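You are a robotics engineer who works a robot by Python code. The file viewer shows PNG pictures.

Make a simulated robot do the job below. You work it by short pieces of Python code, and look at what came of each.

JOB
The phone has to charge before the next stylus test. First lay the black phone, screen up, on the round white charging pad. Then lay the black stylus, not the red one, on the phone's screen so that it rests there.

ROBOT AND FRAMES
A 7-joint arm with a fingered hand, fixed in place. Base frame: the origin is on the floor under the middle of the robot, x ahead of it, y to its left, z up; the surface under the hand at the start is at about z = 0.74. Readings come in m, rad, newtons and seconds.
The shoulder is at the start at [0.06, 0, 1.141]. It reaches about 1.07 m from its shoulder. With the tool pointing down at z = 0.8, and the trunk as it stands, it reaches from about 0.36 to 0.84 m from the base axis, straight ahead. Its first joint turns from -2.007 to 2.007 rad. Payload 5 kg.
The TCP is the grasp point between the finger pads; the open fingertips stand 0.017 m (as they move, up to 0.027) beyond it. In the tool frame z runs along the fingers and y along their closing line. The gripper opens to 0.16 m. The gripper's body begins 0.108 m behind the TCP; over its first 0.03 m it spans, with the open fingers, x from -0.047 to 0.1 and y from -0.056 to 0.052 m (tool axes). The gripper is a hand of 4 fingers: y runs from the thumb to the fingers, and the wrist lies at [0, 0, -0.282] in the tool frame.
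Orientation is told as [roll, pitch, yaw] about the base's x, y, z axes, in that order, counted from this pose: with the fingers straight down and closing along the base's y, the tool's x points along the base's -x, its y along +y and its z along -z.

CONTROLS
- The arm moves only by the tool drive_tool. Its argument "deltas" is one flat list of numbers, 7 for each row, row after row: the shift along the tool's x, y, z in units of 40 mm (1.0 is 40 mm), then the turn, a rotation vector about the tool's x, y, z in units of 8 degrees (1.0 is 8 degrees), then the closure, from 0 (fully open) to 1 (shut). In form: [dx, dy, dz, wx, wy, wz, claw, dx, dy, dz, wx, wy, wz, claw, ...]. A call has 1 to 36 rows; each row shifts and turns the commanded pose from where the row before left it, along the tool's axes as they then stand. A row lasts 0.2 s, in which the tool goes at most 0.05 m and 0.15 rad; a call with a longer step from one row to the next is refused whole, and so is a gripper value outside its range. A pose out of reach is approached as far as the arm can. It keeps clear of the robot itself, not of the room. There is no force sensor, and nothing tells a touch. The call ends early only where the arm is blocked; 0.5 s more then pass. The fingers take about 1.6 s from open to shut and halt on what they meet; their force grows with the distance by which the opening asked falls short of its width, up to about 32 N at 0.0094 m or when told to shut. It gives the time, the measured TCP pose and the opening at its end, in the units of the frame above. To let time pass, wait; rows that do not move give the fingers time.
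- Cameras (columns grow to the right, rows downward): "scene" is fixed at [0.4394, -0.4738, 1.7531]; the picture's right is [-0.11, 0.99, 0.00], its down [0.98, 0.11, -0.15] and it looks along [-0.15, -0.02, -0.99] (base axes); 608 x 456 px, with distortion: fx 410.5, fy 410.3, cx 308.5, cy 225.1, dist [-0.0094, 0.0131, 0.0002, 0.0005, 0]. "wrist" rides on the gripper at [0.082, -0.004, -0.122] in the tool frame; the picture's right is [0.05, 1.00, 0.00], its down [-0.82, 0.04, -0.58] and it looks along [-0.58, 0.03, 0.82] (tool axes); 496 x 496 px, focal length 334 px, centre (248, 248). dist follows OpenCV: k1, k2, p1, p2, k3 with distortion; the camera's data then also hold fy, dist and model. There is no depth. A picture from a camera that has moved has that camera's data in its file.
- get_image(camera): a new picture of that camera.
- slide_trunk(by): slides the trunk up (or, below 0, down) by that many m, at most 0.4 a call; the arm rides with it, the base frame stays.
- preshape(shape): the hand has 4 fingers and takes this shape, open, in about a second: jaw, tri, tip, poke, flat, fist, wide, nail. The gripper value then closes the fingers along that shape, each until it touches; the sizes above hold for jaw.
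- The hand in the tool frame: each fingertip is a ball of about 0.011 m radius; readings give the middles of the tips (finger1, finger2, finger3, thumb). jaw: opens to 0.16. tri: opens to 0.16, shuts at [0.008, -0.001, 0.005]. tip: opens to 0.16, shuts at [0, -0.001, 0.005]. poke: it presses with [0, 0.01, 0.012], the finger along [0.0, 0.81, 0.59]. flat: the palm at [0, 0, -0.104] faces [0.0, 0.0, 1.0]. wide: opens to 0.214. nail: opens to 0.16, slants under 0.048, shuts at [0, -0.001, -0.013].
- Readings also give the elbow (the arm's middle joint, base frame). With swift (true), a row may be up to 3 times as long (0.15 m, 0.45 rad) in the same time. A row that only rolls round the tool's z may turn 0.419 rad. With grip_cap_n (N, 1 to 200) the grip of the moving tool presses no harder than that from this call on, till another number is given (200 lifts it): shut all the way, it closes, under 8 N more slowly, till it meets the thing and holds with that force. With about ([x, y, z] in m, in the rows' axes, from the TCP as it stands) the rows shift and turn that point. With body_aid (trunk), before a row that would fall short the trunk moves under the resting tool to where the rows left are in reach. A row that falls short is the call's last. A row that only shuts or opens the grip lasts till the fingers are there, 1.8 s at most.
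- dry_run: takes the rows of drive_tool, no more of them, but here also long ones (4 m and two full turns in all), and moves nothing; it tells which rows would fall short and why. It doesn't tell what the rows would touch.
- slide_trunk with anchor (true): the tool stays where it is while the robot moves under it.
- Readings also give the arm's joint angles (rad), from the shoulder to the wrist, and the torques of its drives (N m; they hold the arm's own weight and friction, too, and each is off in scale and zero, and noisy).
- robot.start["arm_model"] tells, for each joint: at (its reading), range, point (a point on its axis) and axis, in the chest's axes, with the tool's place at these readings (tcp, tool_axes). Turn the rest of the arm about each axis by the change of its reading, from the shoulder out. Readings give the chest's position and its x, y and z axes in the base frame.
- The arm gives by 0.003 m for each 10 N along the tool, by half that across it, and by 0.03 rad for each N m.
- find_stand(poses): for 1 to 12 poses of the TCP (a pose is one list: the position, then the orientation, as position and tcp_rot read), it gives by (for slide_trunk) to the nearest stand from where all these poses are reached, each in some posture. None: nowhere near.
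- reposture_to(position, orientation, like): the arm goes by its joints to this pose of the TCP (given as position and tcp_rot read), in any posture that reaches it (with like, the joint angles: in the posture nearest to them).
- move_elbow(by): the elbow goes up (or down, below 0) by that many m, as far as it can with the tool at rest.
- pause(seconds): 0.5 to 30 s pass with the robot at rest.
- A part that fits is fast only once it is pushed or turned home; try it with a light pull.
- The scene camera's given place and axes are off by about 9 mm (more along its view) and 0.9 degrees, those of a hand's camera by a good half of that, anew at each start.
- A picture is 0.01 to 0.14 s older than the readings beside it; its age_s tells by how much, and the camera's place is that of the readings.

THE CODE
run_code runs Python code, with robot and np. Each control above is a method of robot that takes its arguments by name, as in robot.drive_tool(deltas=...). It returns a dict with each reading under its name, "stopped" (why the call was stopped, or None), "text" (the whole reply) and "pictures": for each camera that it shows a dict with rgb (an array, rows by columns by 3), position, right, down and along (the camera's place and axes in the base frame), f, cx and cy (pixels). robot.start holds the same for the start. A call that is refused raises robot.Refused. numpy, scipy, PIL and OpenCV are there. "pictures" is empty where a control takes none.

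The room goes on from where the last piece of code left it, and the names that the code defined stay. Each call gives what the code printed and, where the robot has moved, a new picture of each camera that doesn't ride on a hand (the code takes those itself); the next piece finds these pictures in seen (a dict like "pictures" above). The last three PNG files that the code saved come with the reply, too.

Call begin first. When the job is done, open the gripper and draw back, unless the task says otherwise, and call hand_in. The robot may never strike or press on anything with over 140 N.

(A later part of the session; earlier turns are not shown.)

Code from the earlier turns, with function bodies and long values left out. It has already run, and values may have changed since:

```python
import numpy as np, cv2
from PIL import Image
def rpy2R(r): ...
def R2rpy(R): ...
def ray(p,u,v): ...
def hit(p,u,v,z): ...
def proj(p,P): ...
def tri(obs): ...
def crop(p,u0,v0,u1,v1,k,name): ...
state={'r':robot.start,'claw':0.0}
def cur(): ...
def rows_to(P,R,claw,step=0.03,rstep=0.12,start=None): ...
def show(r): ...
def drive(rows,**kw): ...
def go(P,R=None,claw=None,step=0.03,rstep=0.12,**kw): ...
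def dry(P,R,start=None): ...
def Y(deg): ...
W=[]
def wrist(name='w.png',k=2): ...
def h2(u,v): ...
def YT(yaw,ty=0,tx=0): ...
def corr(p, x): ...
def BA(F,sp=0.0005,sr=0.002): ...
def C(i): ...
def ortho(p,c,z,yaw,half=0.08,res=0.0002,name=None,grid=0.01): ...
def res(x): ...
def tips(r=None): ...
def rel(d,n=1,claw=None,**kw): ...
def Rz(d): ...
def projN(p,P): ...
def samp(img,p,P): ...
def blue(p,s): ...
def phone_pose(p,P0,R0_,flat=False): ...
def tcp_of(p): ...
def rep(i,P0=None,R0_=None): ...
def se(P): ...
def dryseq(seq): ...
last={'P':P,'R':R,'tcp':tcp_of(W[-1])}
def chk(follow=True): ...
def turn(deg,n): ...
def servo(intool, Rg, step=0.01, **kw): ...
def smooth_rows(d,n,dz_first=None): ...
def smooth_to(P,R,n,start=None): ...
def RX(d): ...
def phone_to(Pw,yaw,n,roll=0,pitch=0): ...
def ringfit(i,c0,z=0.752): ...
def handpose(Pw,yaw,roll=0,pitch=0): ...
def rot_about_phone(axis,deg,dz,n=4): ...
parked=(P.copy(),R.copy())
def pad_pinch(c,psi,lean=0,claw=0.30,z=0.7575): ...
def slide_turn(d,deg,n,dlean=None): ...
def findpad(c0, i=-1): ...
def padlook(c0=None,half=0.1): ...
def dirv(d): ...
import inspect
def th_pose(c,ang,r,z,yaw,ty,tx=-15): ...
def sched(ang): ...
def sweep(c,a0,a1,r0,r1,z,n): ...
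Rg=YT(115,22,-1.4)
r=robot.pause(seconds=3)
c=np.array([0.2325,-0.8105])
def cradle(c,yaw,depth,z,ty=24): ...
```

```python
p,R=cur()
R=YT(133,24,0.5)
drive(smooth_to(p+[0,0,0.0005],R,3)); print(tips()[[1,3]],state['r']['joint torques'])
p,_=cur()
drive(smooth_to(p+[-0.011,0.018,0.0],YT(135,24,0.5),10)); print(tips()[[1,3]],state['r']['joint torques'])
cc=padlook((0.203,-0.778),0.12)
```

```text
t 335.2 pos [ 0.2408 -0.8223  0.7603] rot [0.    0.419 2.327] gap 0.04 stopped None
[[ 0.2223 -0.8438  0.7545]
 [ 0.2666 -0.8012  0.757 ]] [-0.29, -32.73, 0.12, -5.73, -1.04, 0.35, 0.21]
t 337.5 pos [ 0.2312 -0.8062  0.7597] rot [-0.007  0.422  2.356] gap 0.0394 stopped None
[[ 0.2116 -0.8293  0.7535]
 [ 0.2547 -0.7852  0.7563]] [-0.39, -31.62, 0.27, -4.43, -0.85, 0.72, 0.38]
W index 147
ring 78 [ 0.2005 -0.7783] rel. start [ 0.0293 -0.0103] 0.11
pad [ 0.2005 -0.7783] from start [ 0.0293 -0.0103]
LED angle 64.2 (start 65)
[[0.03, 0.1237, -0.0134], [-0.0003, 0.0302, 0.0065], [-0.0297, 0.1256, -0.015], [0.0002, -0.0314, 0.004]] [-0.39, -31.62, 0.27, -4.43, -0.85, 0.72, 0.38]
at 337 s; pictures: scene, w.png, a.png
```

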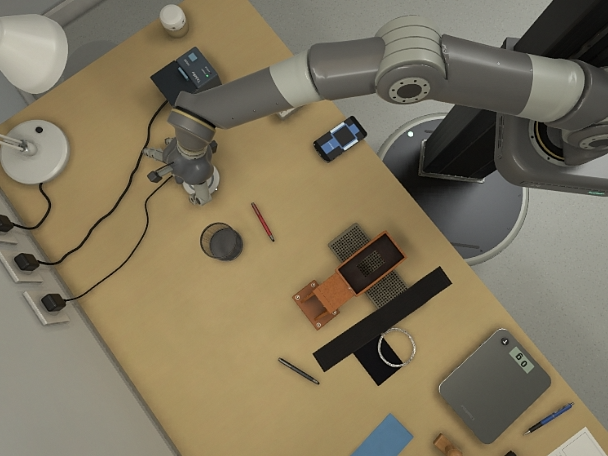

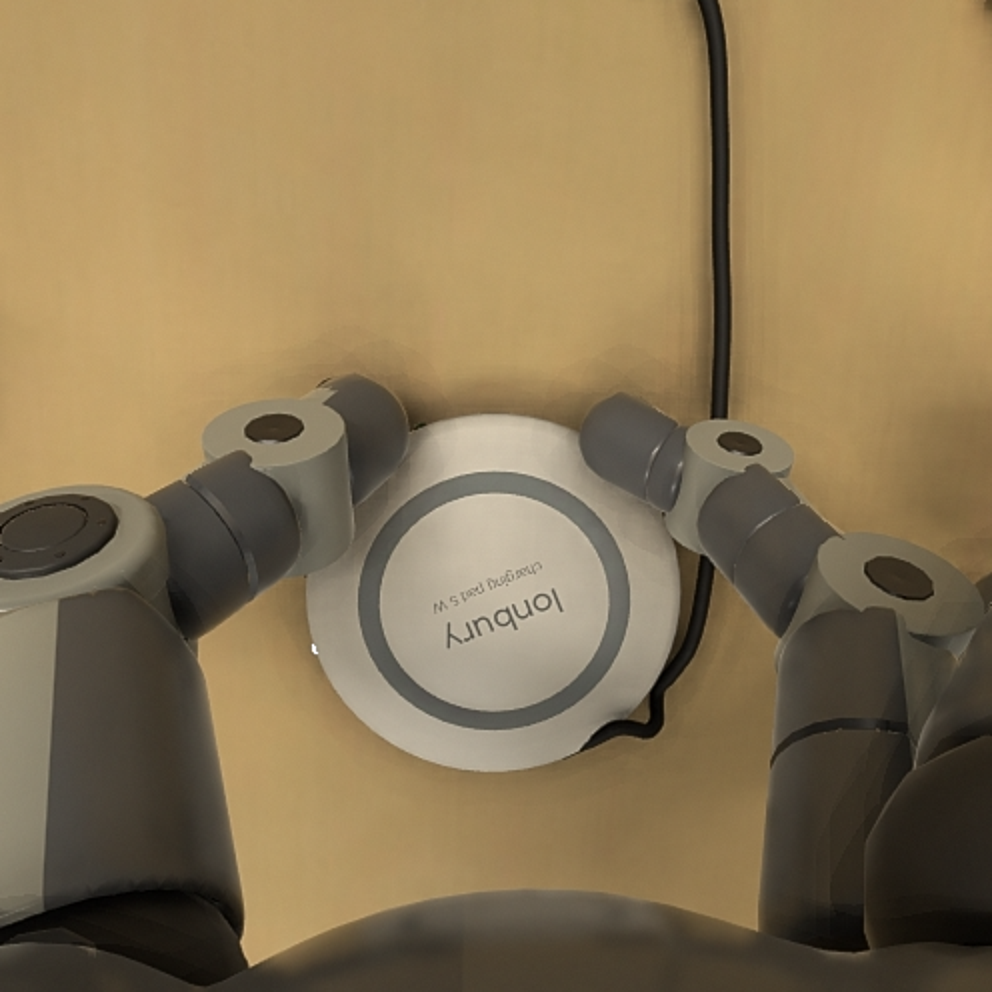

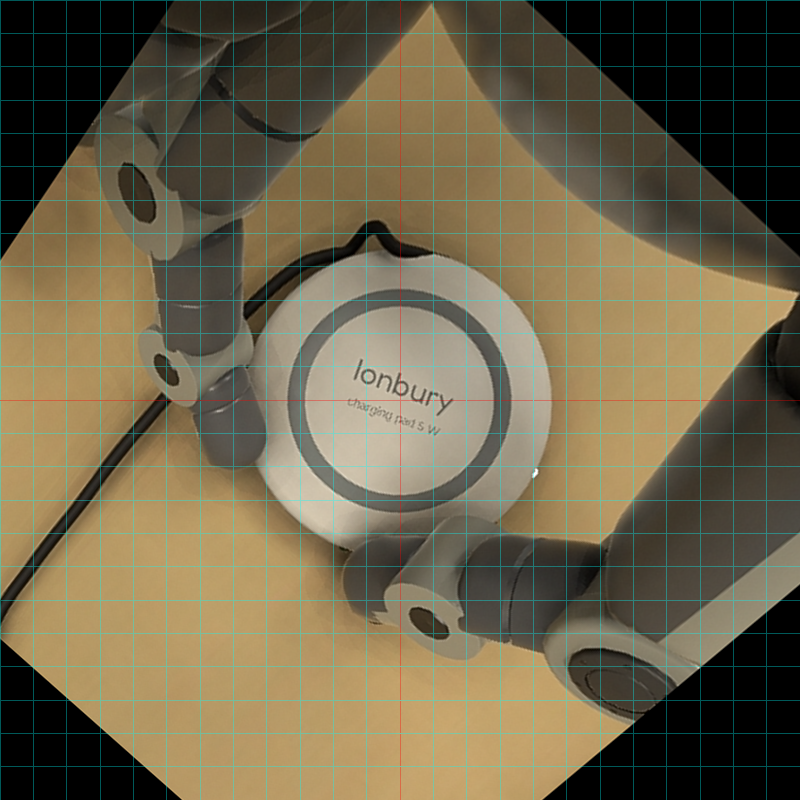

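```python
p,_=cur()
drive(smooth_to(p+[-0.004,0.011,0.0],YT(135,24,0.5),6))
p,_=cur()
drive(smooth_to(p+[0.008,-0.008,0.004],YT(135,24,0.5),4))
drive(smooth_rows(np.array([0,0,0.04]),6))
cc=padlook((0.197,-0.768),0.12); iA=len(W)-1
state['claw']=0.3
drive(smooth_to([0.19,-0.765,0.83],YT(135,8,0),12))
r=robot.pause(seconds=5); state['r']=r
cc=padlook(cc,0.12)
```

```text
t 339.1 pos [ 0.2276 -0.7956  0.7603] rot [-0.007  0.418  2.361] gap 0.0391 stopped None
t 340.3 pos [ 0.2332 -0.8003  0.7598] rot [-0.02   0.411  2.346] gap 0.0354 stopped None
t 341.8 pos [ 0.235  -0.8011  0.7976] rot [-0.023  0.411  2.345] gap 0.0374 stopped None
W index 148
ring 116 [ 0.1969 -0.7671] rel. start [0.0257 0.0009] 0.05
pad [ 0.1969 -0.7671] from start [0.0257 0.0009]
LED angle 64.7 (start 65)
[[0.03, 0.1237, -0.0134], [-0.0006, 0.0291, 0.0062], [-0.0297, 0.1256, -0.015], [0.0001, -0.032, 0.0054]] [-1.97, -39.39, 2.45, -11.57, -0.14, -0.82, 0.17]
t 344.3 pos [ 0.1894 -0.7643  0.8302] rot [-0.003  0.142  2.354] gap 0.1094 stopped None
W index 149
ring 120 [ 0.1978 -0.7668] rel. start [0.0266 0.0012] 0.06
pad [ 0.1978 -0.7668] from start [0.0266 0.0012]
LED angle 64.9 (start 65)
[[0.03, 0.1237, -0.0134], [0.0002, 0.0655, 0.0066], [-0.0297, 0.1256, -0.015], [0.0003, -0.0691, 0.0036]] [-1.87, -40.23, 0.78, -11.76, -0.37, -0.57, 0.26]
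at 349 s; pictures: scene, w.png, a.png
```

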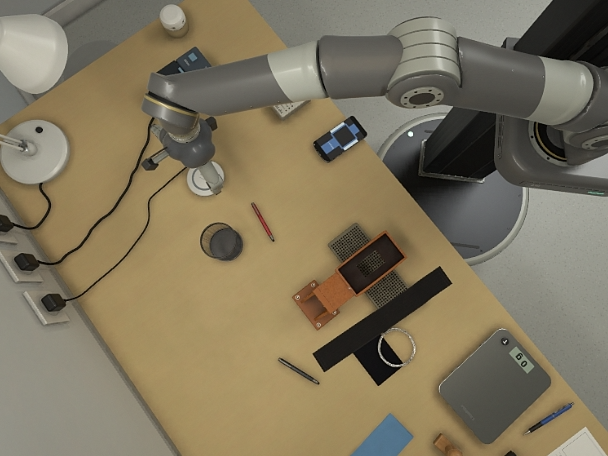

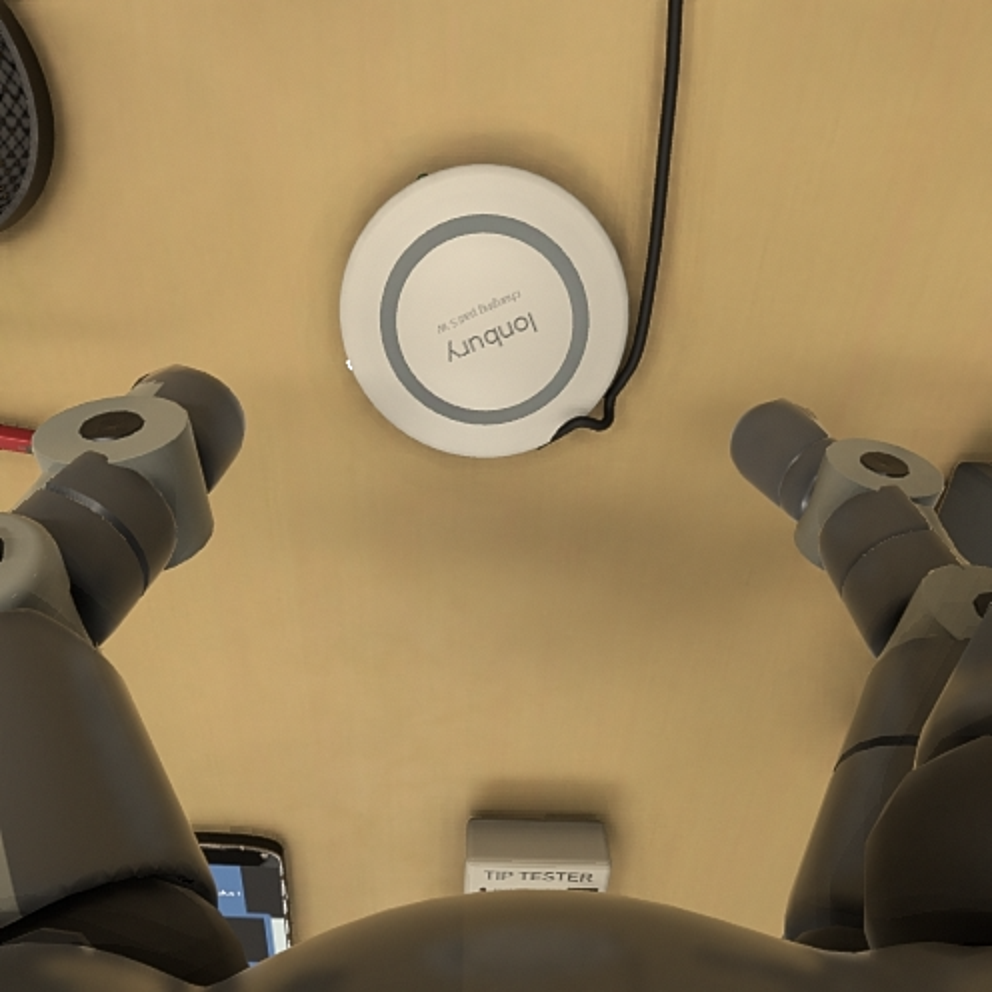

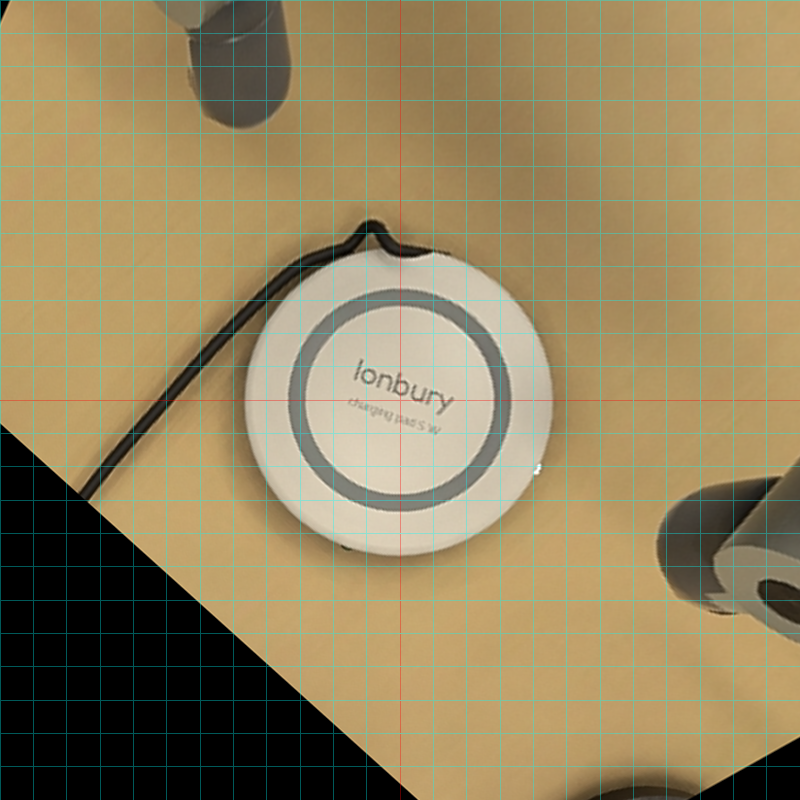

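```python
padc=np.array([0.1975,-0.767])
ims=[np.hstack([ortho(C(i),(0.150,-0.772),z,0,half=0.025,res=0.00015,grid=0.005) for i in (147,148,149)]) for z in (0.745,0.752,0.758)]
Image.fromarray(np.vstack(ims)).save('a.png')
for j in robot.start['arm_model']['joints'] if 'joints' in robot.start['arm_model'] else [robot.start['arm_model']]: print(j)
print({k:v for k,v in state['r'].items() if k not in('text','pictures')})
```

```text
{'at': [1.13953, 0.74997, -0.88069, 1.75632, 0.37717, 1.14284, 2.10382], 'range': [[-1.95477, 1.95477], [-0.31416, 2.70526], [-2.56563, 2.56563], [0.03491, 2.56563], [-2.86234, 2.86234], [-2.86234, 2.86234], [-3.00197, 3.00197]], 'point': [[0.06, 0.0002, -0.0999], [0.06, 0.0002, 0.0001], [0.0931, -0.0717, 0.085], [0.1502, -0.2688, 0.266], [0.0885, -0.3762, 0.2207], [-0.0585, -0.5415, 0.0706], [-0.0585, -0.5415, 0.0006]], 'axis': [[0.0, -0.0002, -1.0], [0.9084, 0.418, -0.0001], [0.2849, -0.6192, 0.7317], [0.8142, -0.2466, -0.5257], [-0.5498, -0.6186, -0.5613], [0.44, -0.7458, -0.5001], [0.0001, 0.0, -1.0]], 'slides': [False, False, False, False, False, False, False], 'tcp': [-0.0585, -0.5415, -0.2111], 'tool_axes': [[-1.0, 0.0, -0.0001], [0.0, 1.0, 0.0], [0.0001, 0.0, -1.0]]}
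{'stopped': None, 'clock': 349.3, 'position': [0.189, -0.7644, 0.8305], 'tcp_rot': [-0.001, 0.142, 2.354], 'finger_gap': 0.1094, 'shape': 'tip', 'fingertips': [[0.03, 0.1237, -0.0134], [0.0002, 0.0655, 0.0066], [-0.0297, 0.1256, -0.015], [0.0003, -0.0691, 0.0036]], 'joint angles': [1.445, 1.086, 0.024, 0.838, -0.293, 1.307, 0.529], 'joint torques': [-1.87, -40.23, 0.78, -11.76, -0.37, -0.57, 0.26], 'elbow': [0.1062, -0.359, 1.2084], 'trunk travel left (down, up)': [-0.671, 0.319], 'chest position': [0.001, -0.0006, 1.0626], 'chest axes': [[1.0, 0.0, 0.0], [0.0, 1.0, 0.0002], [0.0, -0.0002, 1.0]]}
at 349 s; pictures: a.png
```

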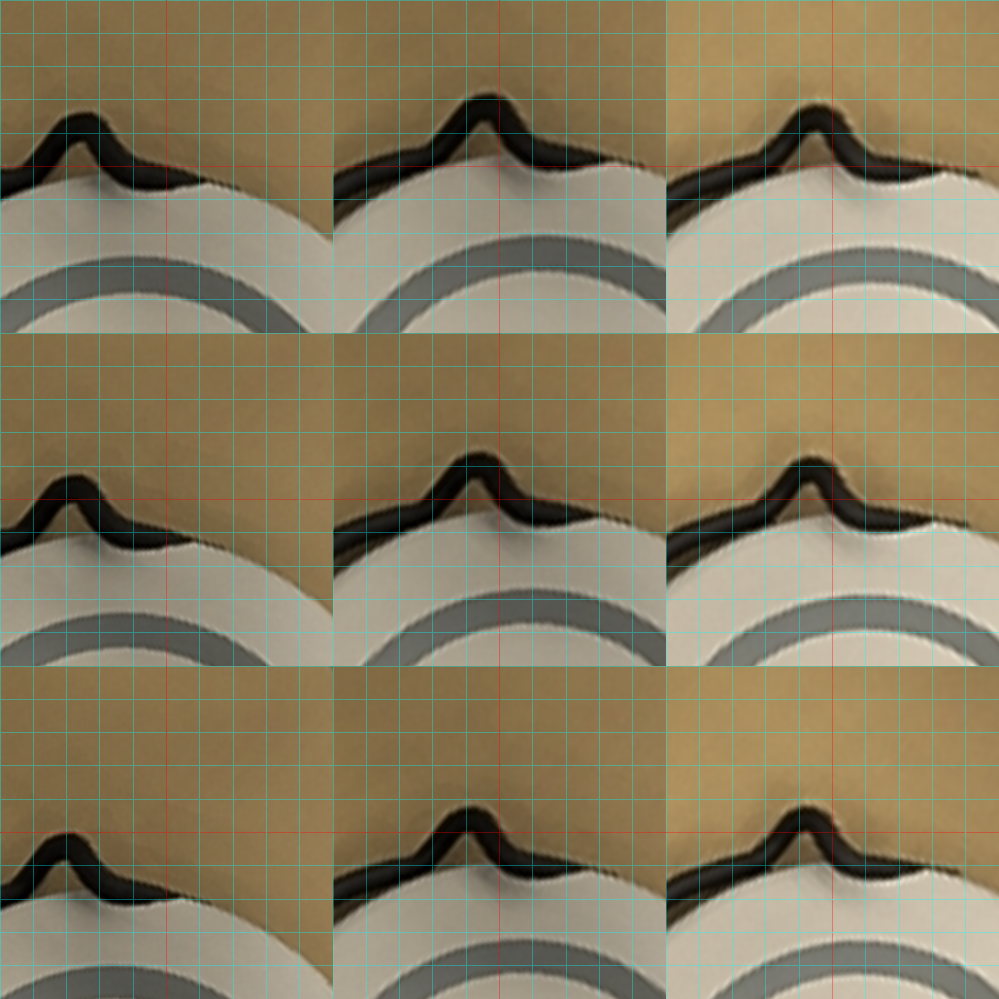

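```python
drive(smooth_to([0.17,-0.70,0.93],Y(135),10))
P0,R0=parked; psi=133.5
Rg=YT(psi-180,0,-1.3)
pre=P0-Rg@np.array([-0.027,-0.001,0.07])
print(pre)
dryseq([(np.array([0.12,-0.56,0.93]),Y(200)),(np.array([0.08,-0.48,0.92]),Y(260)),(pre+[0,0,0.08],Rg),(pre,Rg),(pre+[-0.026,0.028,-0.07],Rg),(pre+[0,0,-0.03],Rg),(np.array([0.14,-0.56,0.80]),Y(295)),(np.array([0.191,-0.741,0.79]),Y(285)),(np.array([0.191,-0.741,0.762]),Y(285))])
```

```text
t 351.8 pos [ 0.1702 -0.7006  0.9305] rot [ 0.    -0.002  2.359] gap 0.1094 stopped None
[ 0.0561 -0.4165  0.6807]
18 would fall short: row 17, 18 (row 17: the arm is stretched; short by 0.031 m and 0.035 rad; the last pose is in reach with the trunk moved by 0.15 m; with body_aid the robot looks for a place from which the rows are in reach)
fingertips at the last pose, as now bent (base frame): [[0.188, -0.617, 1.114], [0.202, -0.68, 1.093], [0.246, -0.631, 1.114], [0.168, -0.811, 1.094]]
at 352 s; pictures: scene
```

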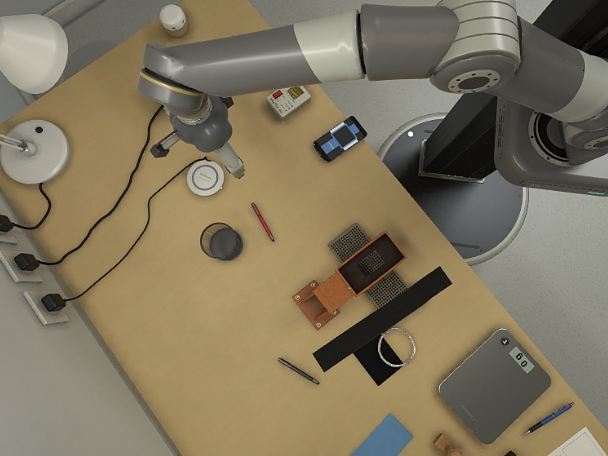

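```python
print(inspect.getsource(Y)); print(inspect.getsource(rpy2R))
R0=np.diag([-1.,1,-1])
print(cur()[1]-Y(135))
import types
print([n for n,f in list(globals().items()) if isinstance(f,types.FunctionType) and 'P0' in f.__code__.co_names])
Pp,Rp=parked; psi=133.5
Rg=YT(psi-180,0,-1.3)
pre=Pp-Rg@np.array([-0.027,-0.001,0.07])
print(pre)
dryseq([(np.array([0.12,-0.56,0.93]),Y(200)),(np.array([0.08,-0.48,0.92]),Y(260)),(pre+[0,0,0.08],Rg),(pre,Rg),(pre+[-0.026,0.028,-0.07],Rg),(pre+[0,0,-0.03],Rg),(np.array([0.14,-0.56,0.80]),Y(295)),(np.array([0.191,-0.741,0.79]),Y(285)),(np.array([0.191,-0.741,0.762]),Y(285))])
```

```text
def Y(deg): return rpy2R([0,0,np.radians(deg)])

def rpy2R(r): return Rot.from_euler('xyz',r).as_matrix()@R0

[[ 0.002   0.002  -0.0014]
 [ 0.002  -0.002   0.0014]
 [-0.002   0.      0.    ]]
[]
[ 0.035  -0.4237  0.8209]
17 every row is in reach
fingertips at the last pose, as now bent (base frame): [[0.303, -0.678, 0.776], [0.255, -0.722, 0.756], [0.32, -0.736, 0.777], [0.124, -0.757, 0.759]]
at 352 s; pictures: scene
```

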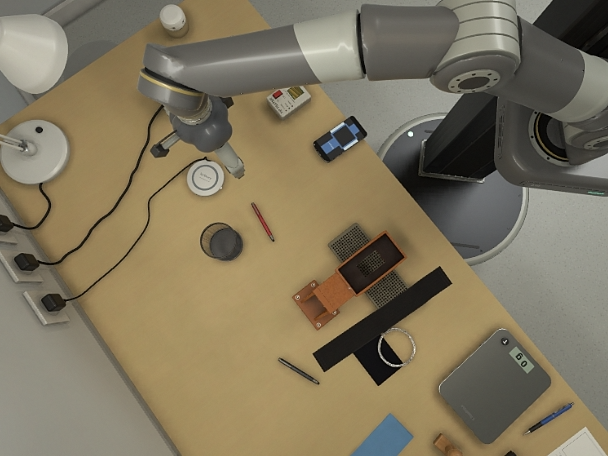

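```python
drive(smooth_to([0.12,-0.56,0.93],Y(200),18))
drive(smooth_to([0.08,-0.48,0.92],Y(260),16))
drive(smooth_to(pre+[0,0,0.05],Rg,16))
r=robot.preshape(shape='tri'); state['r']=r; state['claw']=0
print(r['joint angles'],r['fingertips'],r['elbow'])
state['claw']=0.35
drive(smooth_to(pre+[0,0,-0.02],Rg,10))
last.update(P=Pp,R=Rp)
chk(False)
```

```text
t 355.9 pos [ 0.1204 -0.5582  0.9306] rot [-0.006 -0.005 -2.792] gap 0.1094 stopped None
t 359.3 pos [ 0.0803 -0.4814  0.92  ] rot [ 0.005 -0.007 -1.749] gap 0.1094 stopped None
t 362.7 pos [ 0.0353 -0.4226  0.8707] rot [ 0.025  0.001 -0.812] gap 0.1094 stopped None
[1.677, 0.271, 0.038, 2.159, -0.215, 0.852, -2.628] [[0.0301, 0.0909, 0.0058], [0.0004, 0.0897, 0.0062], [-0.0297, 0.1256, -0.015], [0.0005, -0.0922, 0.0046]] [0.0461, -0.1401, 1.4235]
t 367.0 pos [ 0.0333 -0.4243  0.8016] rot [ 0.025  0.001 -0.812] gap 0.1014 stopped None
W index 150
-1 phone [ 0.054  -0.4427  0.7494] [ -0.    0.2 133.4] err 3.0 | in tool [-0.0286 -0.0008  0.0505] [  1.3   0.3 179.9]
    [[0.0295, 0.0626, 0.0062], [-0.0001, 0.0618, 0.0065], [-0.0297, 0.1256, -0.015], [-0.0004, -0.0651, 0.005]] [-1.35, -23.13, 1.02, -6.49, -0.24, -0.34, 0.31] s,e [ 0.1991 -0.0523]
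at 367 s; pictures: scene, w.png
```

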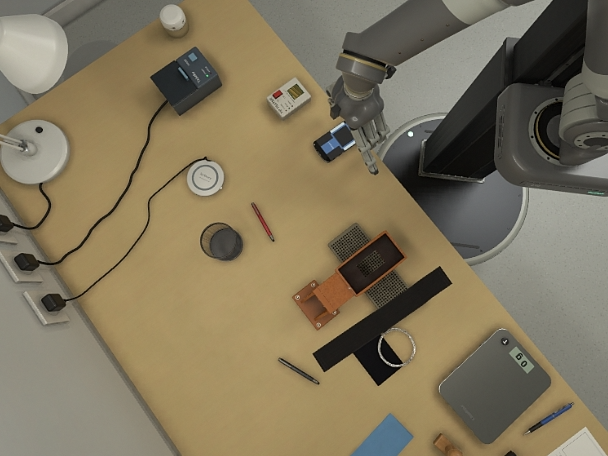

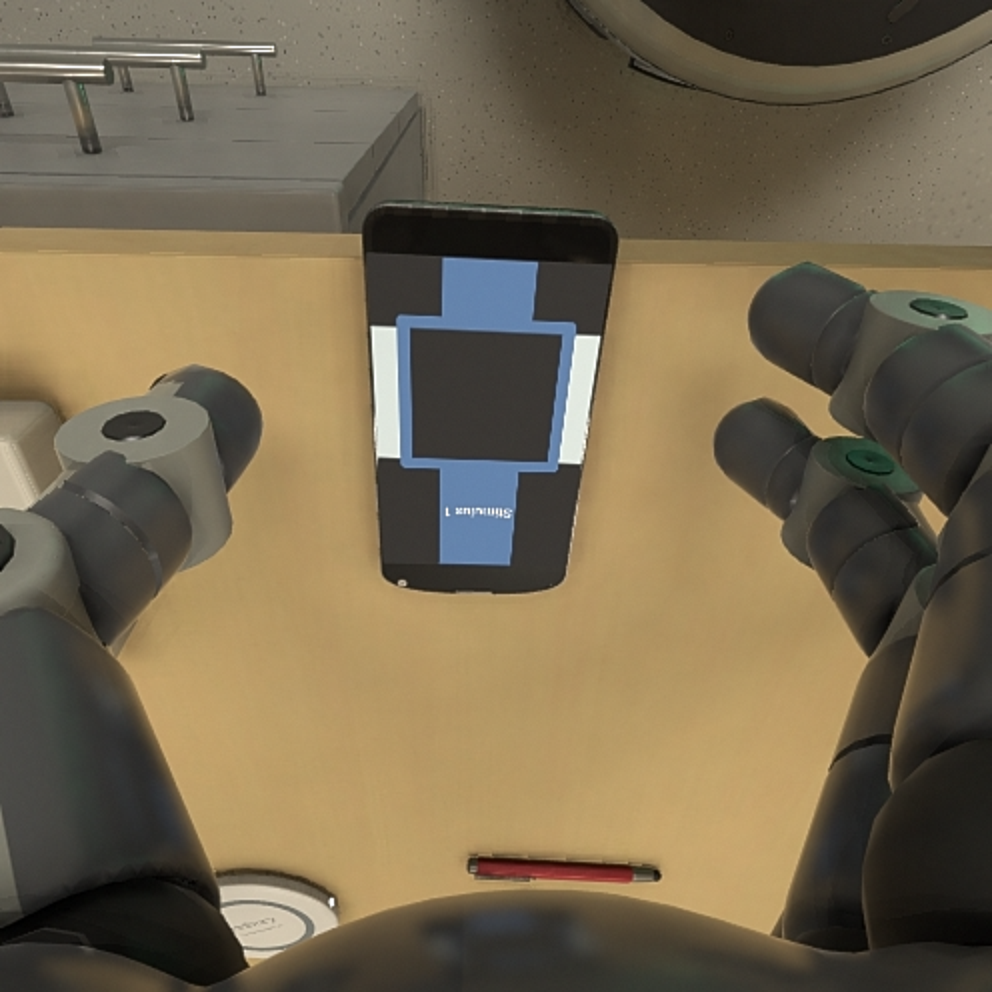

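```python
state['claw']=0.45
servo([-0.027,-0.001,0.018],Rg); chk(False)
servo([-0.027,-0.001,0.0075],Rg,step=0.004); chk(False); print(tips())
```

```text
t 368.3 pos [ 0.0366 -0.423   0.7674] rot [ 0.025  0.001 -0.812] gap 0.0871 stopped None
W index 151
-1 phone [ 0.0537 -0.4437  0.7499] [  0.    0.1 133.4] err 3.0 | in tool [-0.0276 -0.0007  0.0172] [  1.4   0.2 179.9]
    [[0.0297, 0.0523, 0.0054], [0.0002, 0.0529, 0.0066], [-0.0295, 0.1225, -0.0122], [0.0003, -0.0573, 0.0051]] [-1.26, -25.29, 0.71, -5.55, -0.37, -0.36, 0.22] s,e [ 0.1982 -0.0528]
t 369.4 pos [ 0.0355 -0.4254  0.7597] rot [ 0.024  0.001 -0.812] gap 0.0879 stopped None
W index 152
-1 phone [ 0.0553 -0.4418  0.7505] [ -0.1   0.2 133.5] err 3.1 | in tool [-0.0263 -0.0005  0.0082] [  1.3   0.2 179.9]
    [[0.0309, 0.0536, 0.0057], [0.0, 0.0544, 0.0056], [-0.0303, 0.1248, -0.0147], [0.0006, -0.0561, 0.0041]] [-2.4, -24.66, 0.81, -5.8, -0.48, -0.36, 0.27] s,e [ 0.2007 -0.0527]
[[ 0.0532 -0.366   0.7553]
 [ 0.0751 -0.3879  0.7554]
 [ 0.1466 -0.3618  0.7774]
 [-0.0055 -0.4635  0.7543]]
at 369 s; pictures: scene, w.png
```

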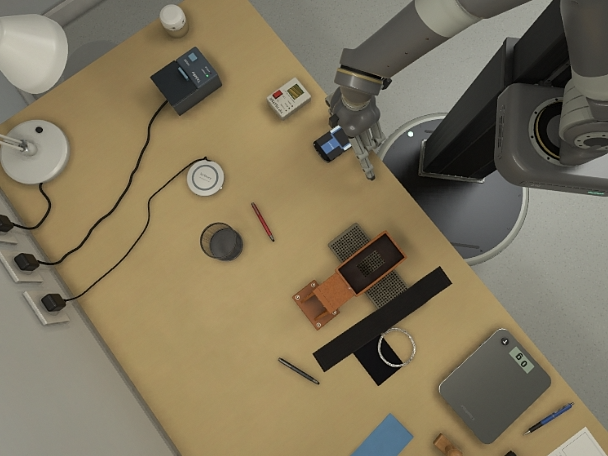

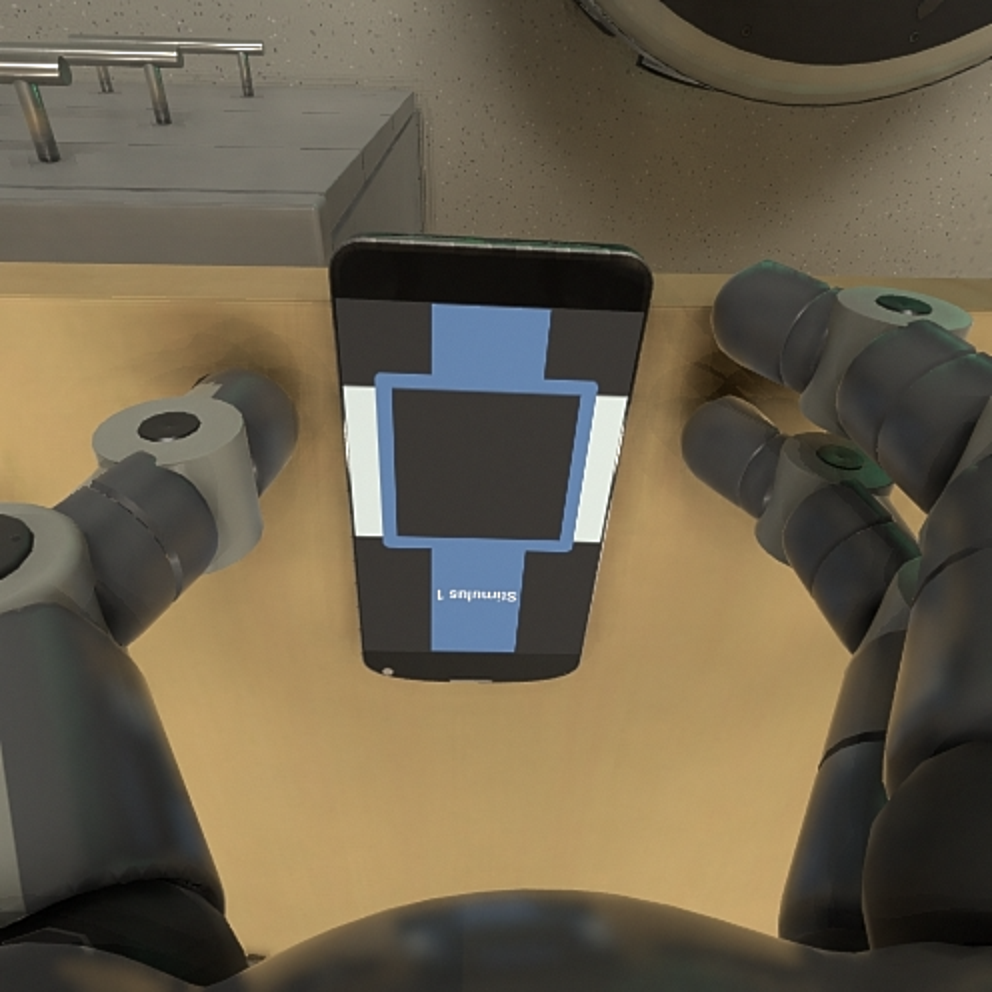

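```python
rel([0,0,-0.0018],2)
drive([[0]*6+[0.8]]+[[0]*6+[0.8]]*5,grip_cap_n=5); chk(False)
d=np.r_[dirv(134.5)[:2],0]
drive(smooth_rows(0.02*d,8)); chk(True)
```

```text
t 370.1 pos [ 0.0367 -0.4229  0.7564] rot [ 0.017  0.001 -0.811] gap 0.0874 stopped None
t 372.3 pos [ 0.0353 -0.4246  0.7585] rot [ 0.015  0.    -0.811] gap 0.06 stopped None
W index 153
-1 phone [ 0.0538 -0.4427  0.7502] [ -0.1   0.1 134.4] err 3.1 | in tool [-0.0264 -0.0011  0.0079] [   0.7    0.1 -179.2]
    [[0.0297, 0.0376, 0.0057], [0.0008, 0.0378, 0.007], [-0.0311, 0.1008, 0.0003], [0.0007, -0.0451, 0.005]] [-1.92, -21.73, 1.34, -4.13, -0.25, 0.21, 0.23] s,e [ 0.1989 -0.0522]
t 374.0 pos [ 0.024  -0.4117  0.7594] rot [ 0.016 -0.001 -0.81 ] gap 0.0595 stopped None
W index 154
-1 phone [ 0.0411 -0.4313  0.75  ] [  0.    0.1 134.7] err 3.0 | in tool [-0.0266 -0.0006  0.0079] [   0.8    0.  -178.9]
    [[0.03, 0.0377, 0.0067], [-0.0005, 0.0392, 0.007], [-0.0311, 0.1008, 0.0003], [0.0007, -0.0451, 0.005]] [-0.09, -20.91, -0.6, -3.34, -0.54, 0.06, 0.3] s,e [ 0.1981 -0.0351]
at 374 s; pictures: scene, w.png
```

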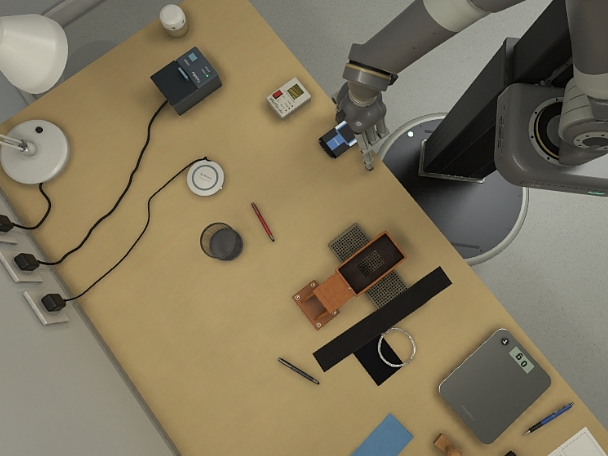

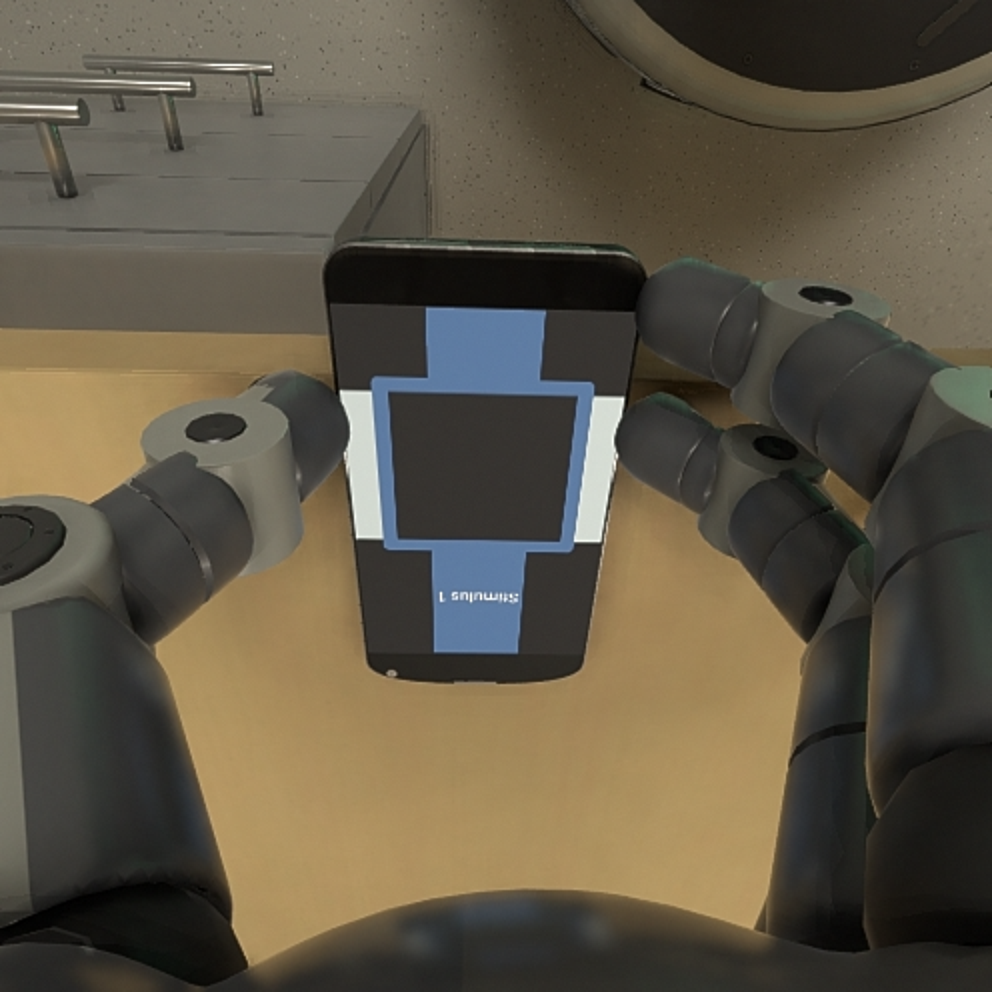

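```python
rel([0,0,0.0025],2); chk(True)
drive(smooth_rows(0.012*d,6)); chk(True)
```

```text
t 374.8 pos [ 0.0242 -0.4097  0.7589] rot [ 0.021  0.002 -0.811] gap 0.0595 stopped None
W index 155
-1 phone [ 0.0405 -0.4287  0.7496] [  0.1   0.1 134.7] err 3.0 | in tool [-0.0265 -0.0006  0.0082] [   1.2    0.1 -178.9]
    [[0.03, 0.0377, 0.0067], [-0.0005, 0.0392, 0.007], [-0.0311, 0.1008, 0.0003], [0.0007, -0.0451, 0.005]] [-1.22, -23.49, 0.66, -5.69, -0.35, -0.07, 0.22] s,e [ 0.1995 -0.0329]
t 376.3 pos [ 0.0136 -0.4009  0.76  ] rot [ 0.023 -0.001 -0.811] gap 0.0585 stopped None
W index 156
-1 phone [ 0.0331 -0.4202  0.7503] [ -0.    2.9 135.3] err 2.9 | in tool [-0.0268  0.0002  0.0075] [   1.2    2.7 -178.3]
    [[0.0299, 0.0362, 0.0066], [0.0002, 0.0378, 0.0068], [-0.03, 0.0998, 0.002], [0.0006, -0.0439, 0.0042]] [-0.68, -23.35, 0.61, -4.48, -0.53, -0.04, 0.17] s,e [ 0.2003 -0.0217]
at 376 s; pictures: scene, w.png
```

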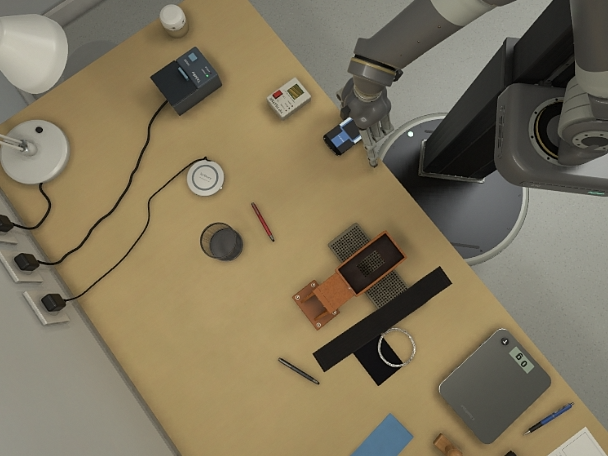

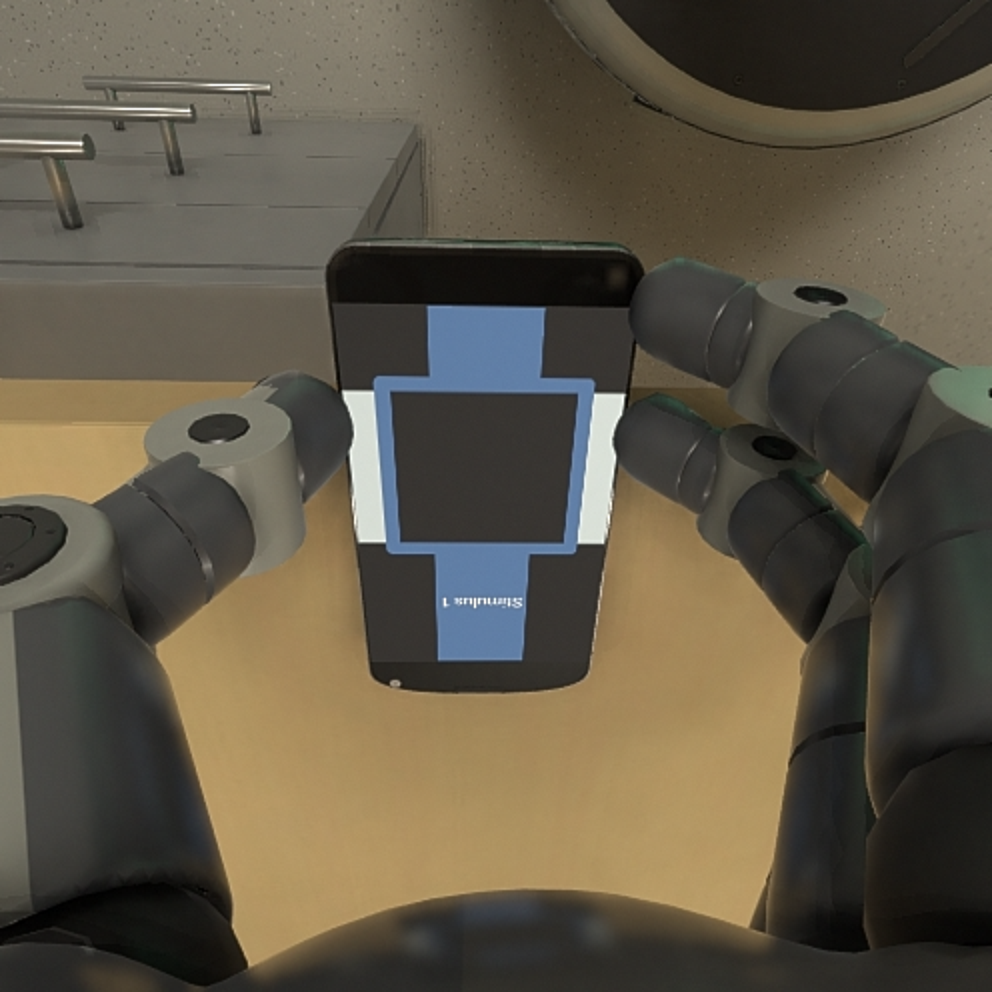

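```python
drive([[0]*6+[c_] for c_ in (0.62,0.58,0.54,0.5,0.45,0.4,0.4)]); chk(False)
```

```text
t 379.3 pos [ 0.0135 -0.4009  0.7599] rot [ 0.023 -0.001 -0.811] gap 0.0942 stopped None
W index 157
-1 phone [ 0.0336 -0.4206  0.7494] [  0.    0.2 135.3] err 3.0 | in tool [-0.0274  0.0002  0.0083] [   1.3    0.1 -178.3]
    [[0.0301, 0.0586, 0.0067], [0.0001, 0.0582, 0.0075], [-0.0296, 0.1239, -0.0152], [0.0003, -0.0602, 0.0047]] [-1.65, -23.99, 0.5, -5.34, -0.39, -0.22, 0.24] s,e [ 0.2003 -0.0222]
at 379 s; pictures: scene, w.png
```

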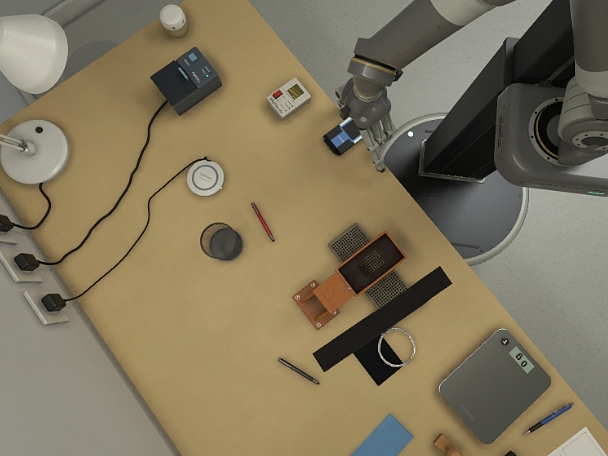

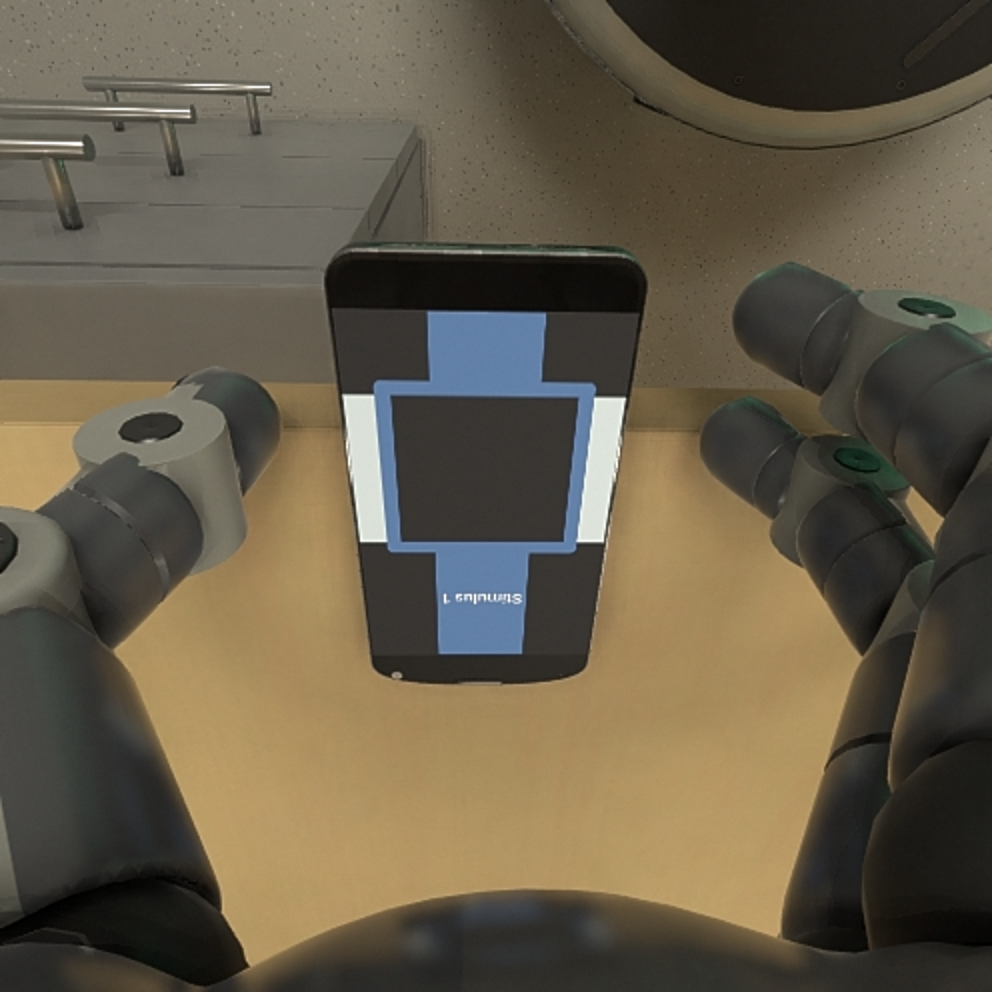

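```python
Rg=YT(135.3-180,0,-1.3)
state['claw']=0.4
servo([-0.036,-0.001,0.03],Rg)
r=robot.preshape(shape='tip'); state['r']=r; state['claw']=0
drive([[0]*6+[0.45]]*2); chk(False)
servo([-0.036,-0.001,0.006],Rg); chk(False)
servo([-0.036,-0.001,0.0003],Rg,step=0.003); chk(False); print(tips())
```

```text
t 380.4 pos [ 0.0094 -0.3957  0.7813] rot [ 0.023  0.    -0.78 ] gap 0.0943 stopped None
t 383.4 pos [ 0.0092 -0.3956  0.7817] rot [ 0.023  0.    -0.78 ] gap 0.0875 stopped None
W index 158
-1 phone [ 0.0324 -0.4206  0.7495] [  0.    0.1 135.2] err 3.3 | in tool [-0.0354 -0.0015  0.0296] [  1.1   0.2 179.9]
    [[0.0295, 0.1242, -0.0136], [0.0002, 0.0536, 0.0057], [-0.0296, 0.1251, -0.0148], [-0.0004, -0.0571, 0.0041]] [-1.74, -23.31, 0.62, -5.9, -0.33, -0.26, 0.21] s,e [ 0.1996 -0.0214]
t 384.5 pos [ 0.0073 -0.3938  0.7571] rot [ 0.023  0.    -0.78 ] gap 0.0874 stopped None
W index 159
-1 phone [ 0.0329 -0.4194  0.7499] [  0.    0.2 135.1] err 3.1 | in tool [-0.037  -0.0018  0.0064] [  1.2   0.1 179.8]
    [[0.0295, 0.1242, -0.0136], [0.0002, 0.0536, 0.0057], [-0.0296, 0.1251, -0.0148], [-0.0004, -0.0571, 0.0041]] [-1.07, -24.28, 0.83, -5.5, -0.32, -0.35, 0.3] s,e [ 0.2007 -0.0209]
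t 385.3 pos [ 0.0084 -0.3966  0.7511] rot [ 0.03  -0.003 -0.779] gap 0.0874 stopped None
W index 160
-1 phone [ 0.0323 -0.4194  0.7512] [  0.1   0.1 135.2] err 3.1 | in tool [-0.035   0.0001 -0.    ] [  1.7  -0.1 179.8]
    [[0.0295, 0.1242, -0.0136], [0.0002, 0.0536, 0.0057], [-0.0296, 0.1251, -0.0148], [-0.0004, -0.0571, 0.0041]] [-1.54, -24.57, 1.45, -5.31, -0.27, -0.17, 0.2] s,e [ 0.2003 -0.0205]
[[ 0.0743 -0.2878  0.7683]
 [ 0.046  -0.3582  0.747 ]
 [ 0.117  -0.3287  0.7697]
 [-0.0313 -0.4374  0.7453]]
at 385 s; pictures: scene, w.png
```

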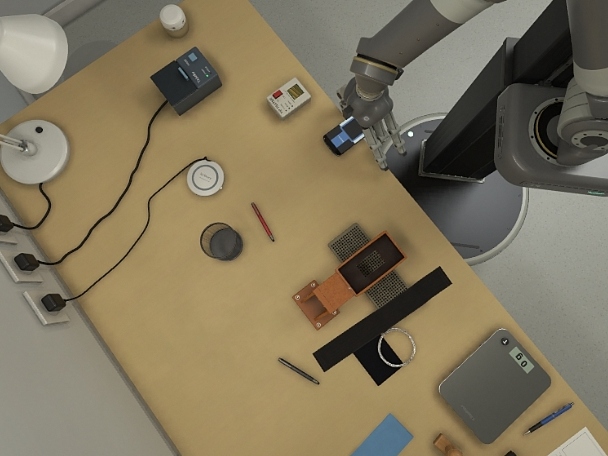

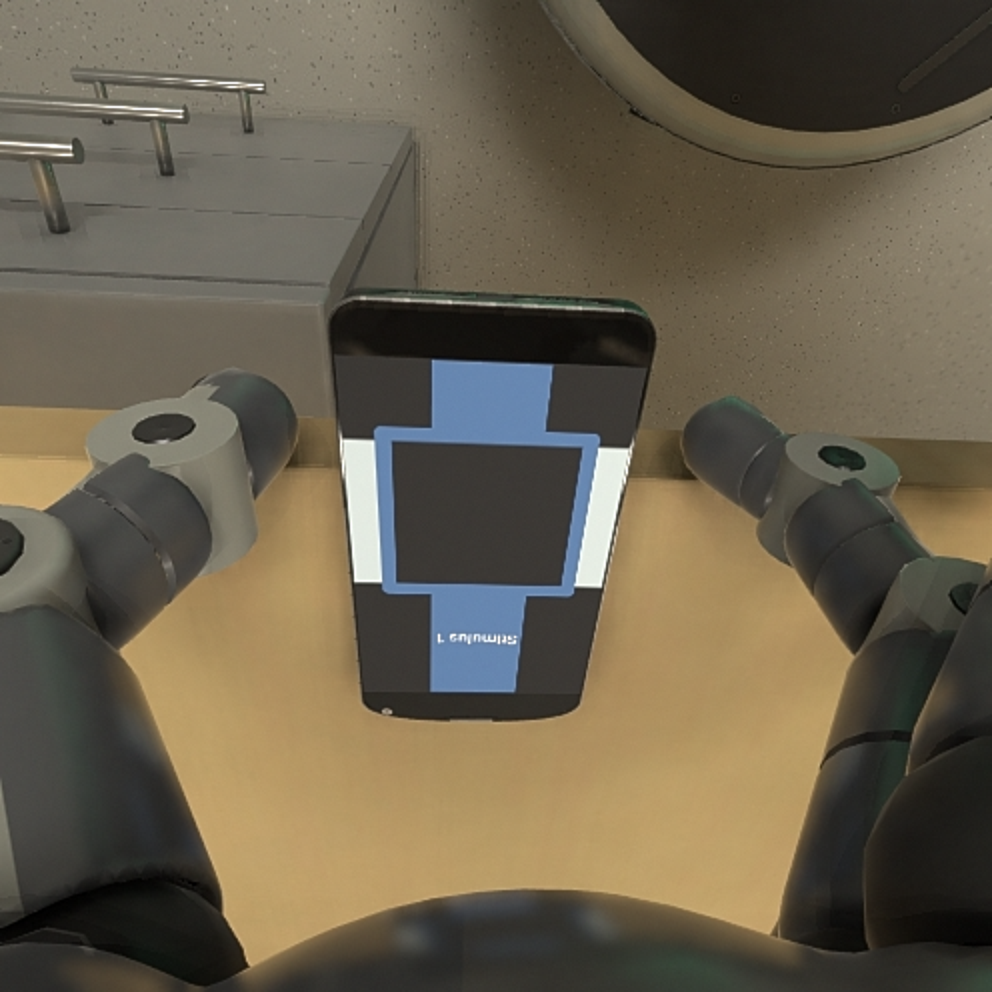

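```python
drive([[0]*6+[0.7]]*5,grip_cap_n=5); chk(False)
drive(smooth_rows(0.0062*d+[0,0,0.0008],5)); chk(True)
```

```text
t 387.2 pos [ 0.0086 -0.3966  0.7513] rot [ 0.03  -0.005 -0.779] gap 0.0627 stopped None
W index 161
-1 phone [ 0.0328 -0.4191  0.7513] [  0.    0.  134.7] err 3.0 | in tool [-0.0348  0.0006  0.0001] [  1.6  -0.2 179.4]
    [[0.0299, 0.1049, 0.0002], [0.0, 0.0409, 0.0061], [-0.0304, 0.101, 0.0015], [-0.0005, -0.044, 0.0044]] [-2.0, -24.4, 0.98, -5.27, -0.41, -0.37, 0.32] s,e [ 0.2009 -0.0206]
t 388.6 pos [ 0.0039 -0.3928  0.7524] rot [ 0.03  -0.005 -0.779] gap 0.0627 stopped None
W index 162
-1 phone [ 0.0295 -0.4147  0.75  ] [  0.1  -0.5 134.8] err 3.1 | in tool [-0.0349  0.0005  0.0006] [  1.7  -0.7 179.3]
    [[0.0299, 0.1049, 0.0002], [0.0, 0.0409, 0.0061], [-0.0296, 0.1002, 0.0021], [-0.0005, -0.044, 0.0044]] [-2.06, -24.66, 0.59, -4.88, -0.35, -0.17, 0.24] s,e [ 0.2016 -0.0152]
at 389 s; pictures: scene, w.png
```

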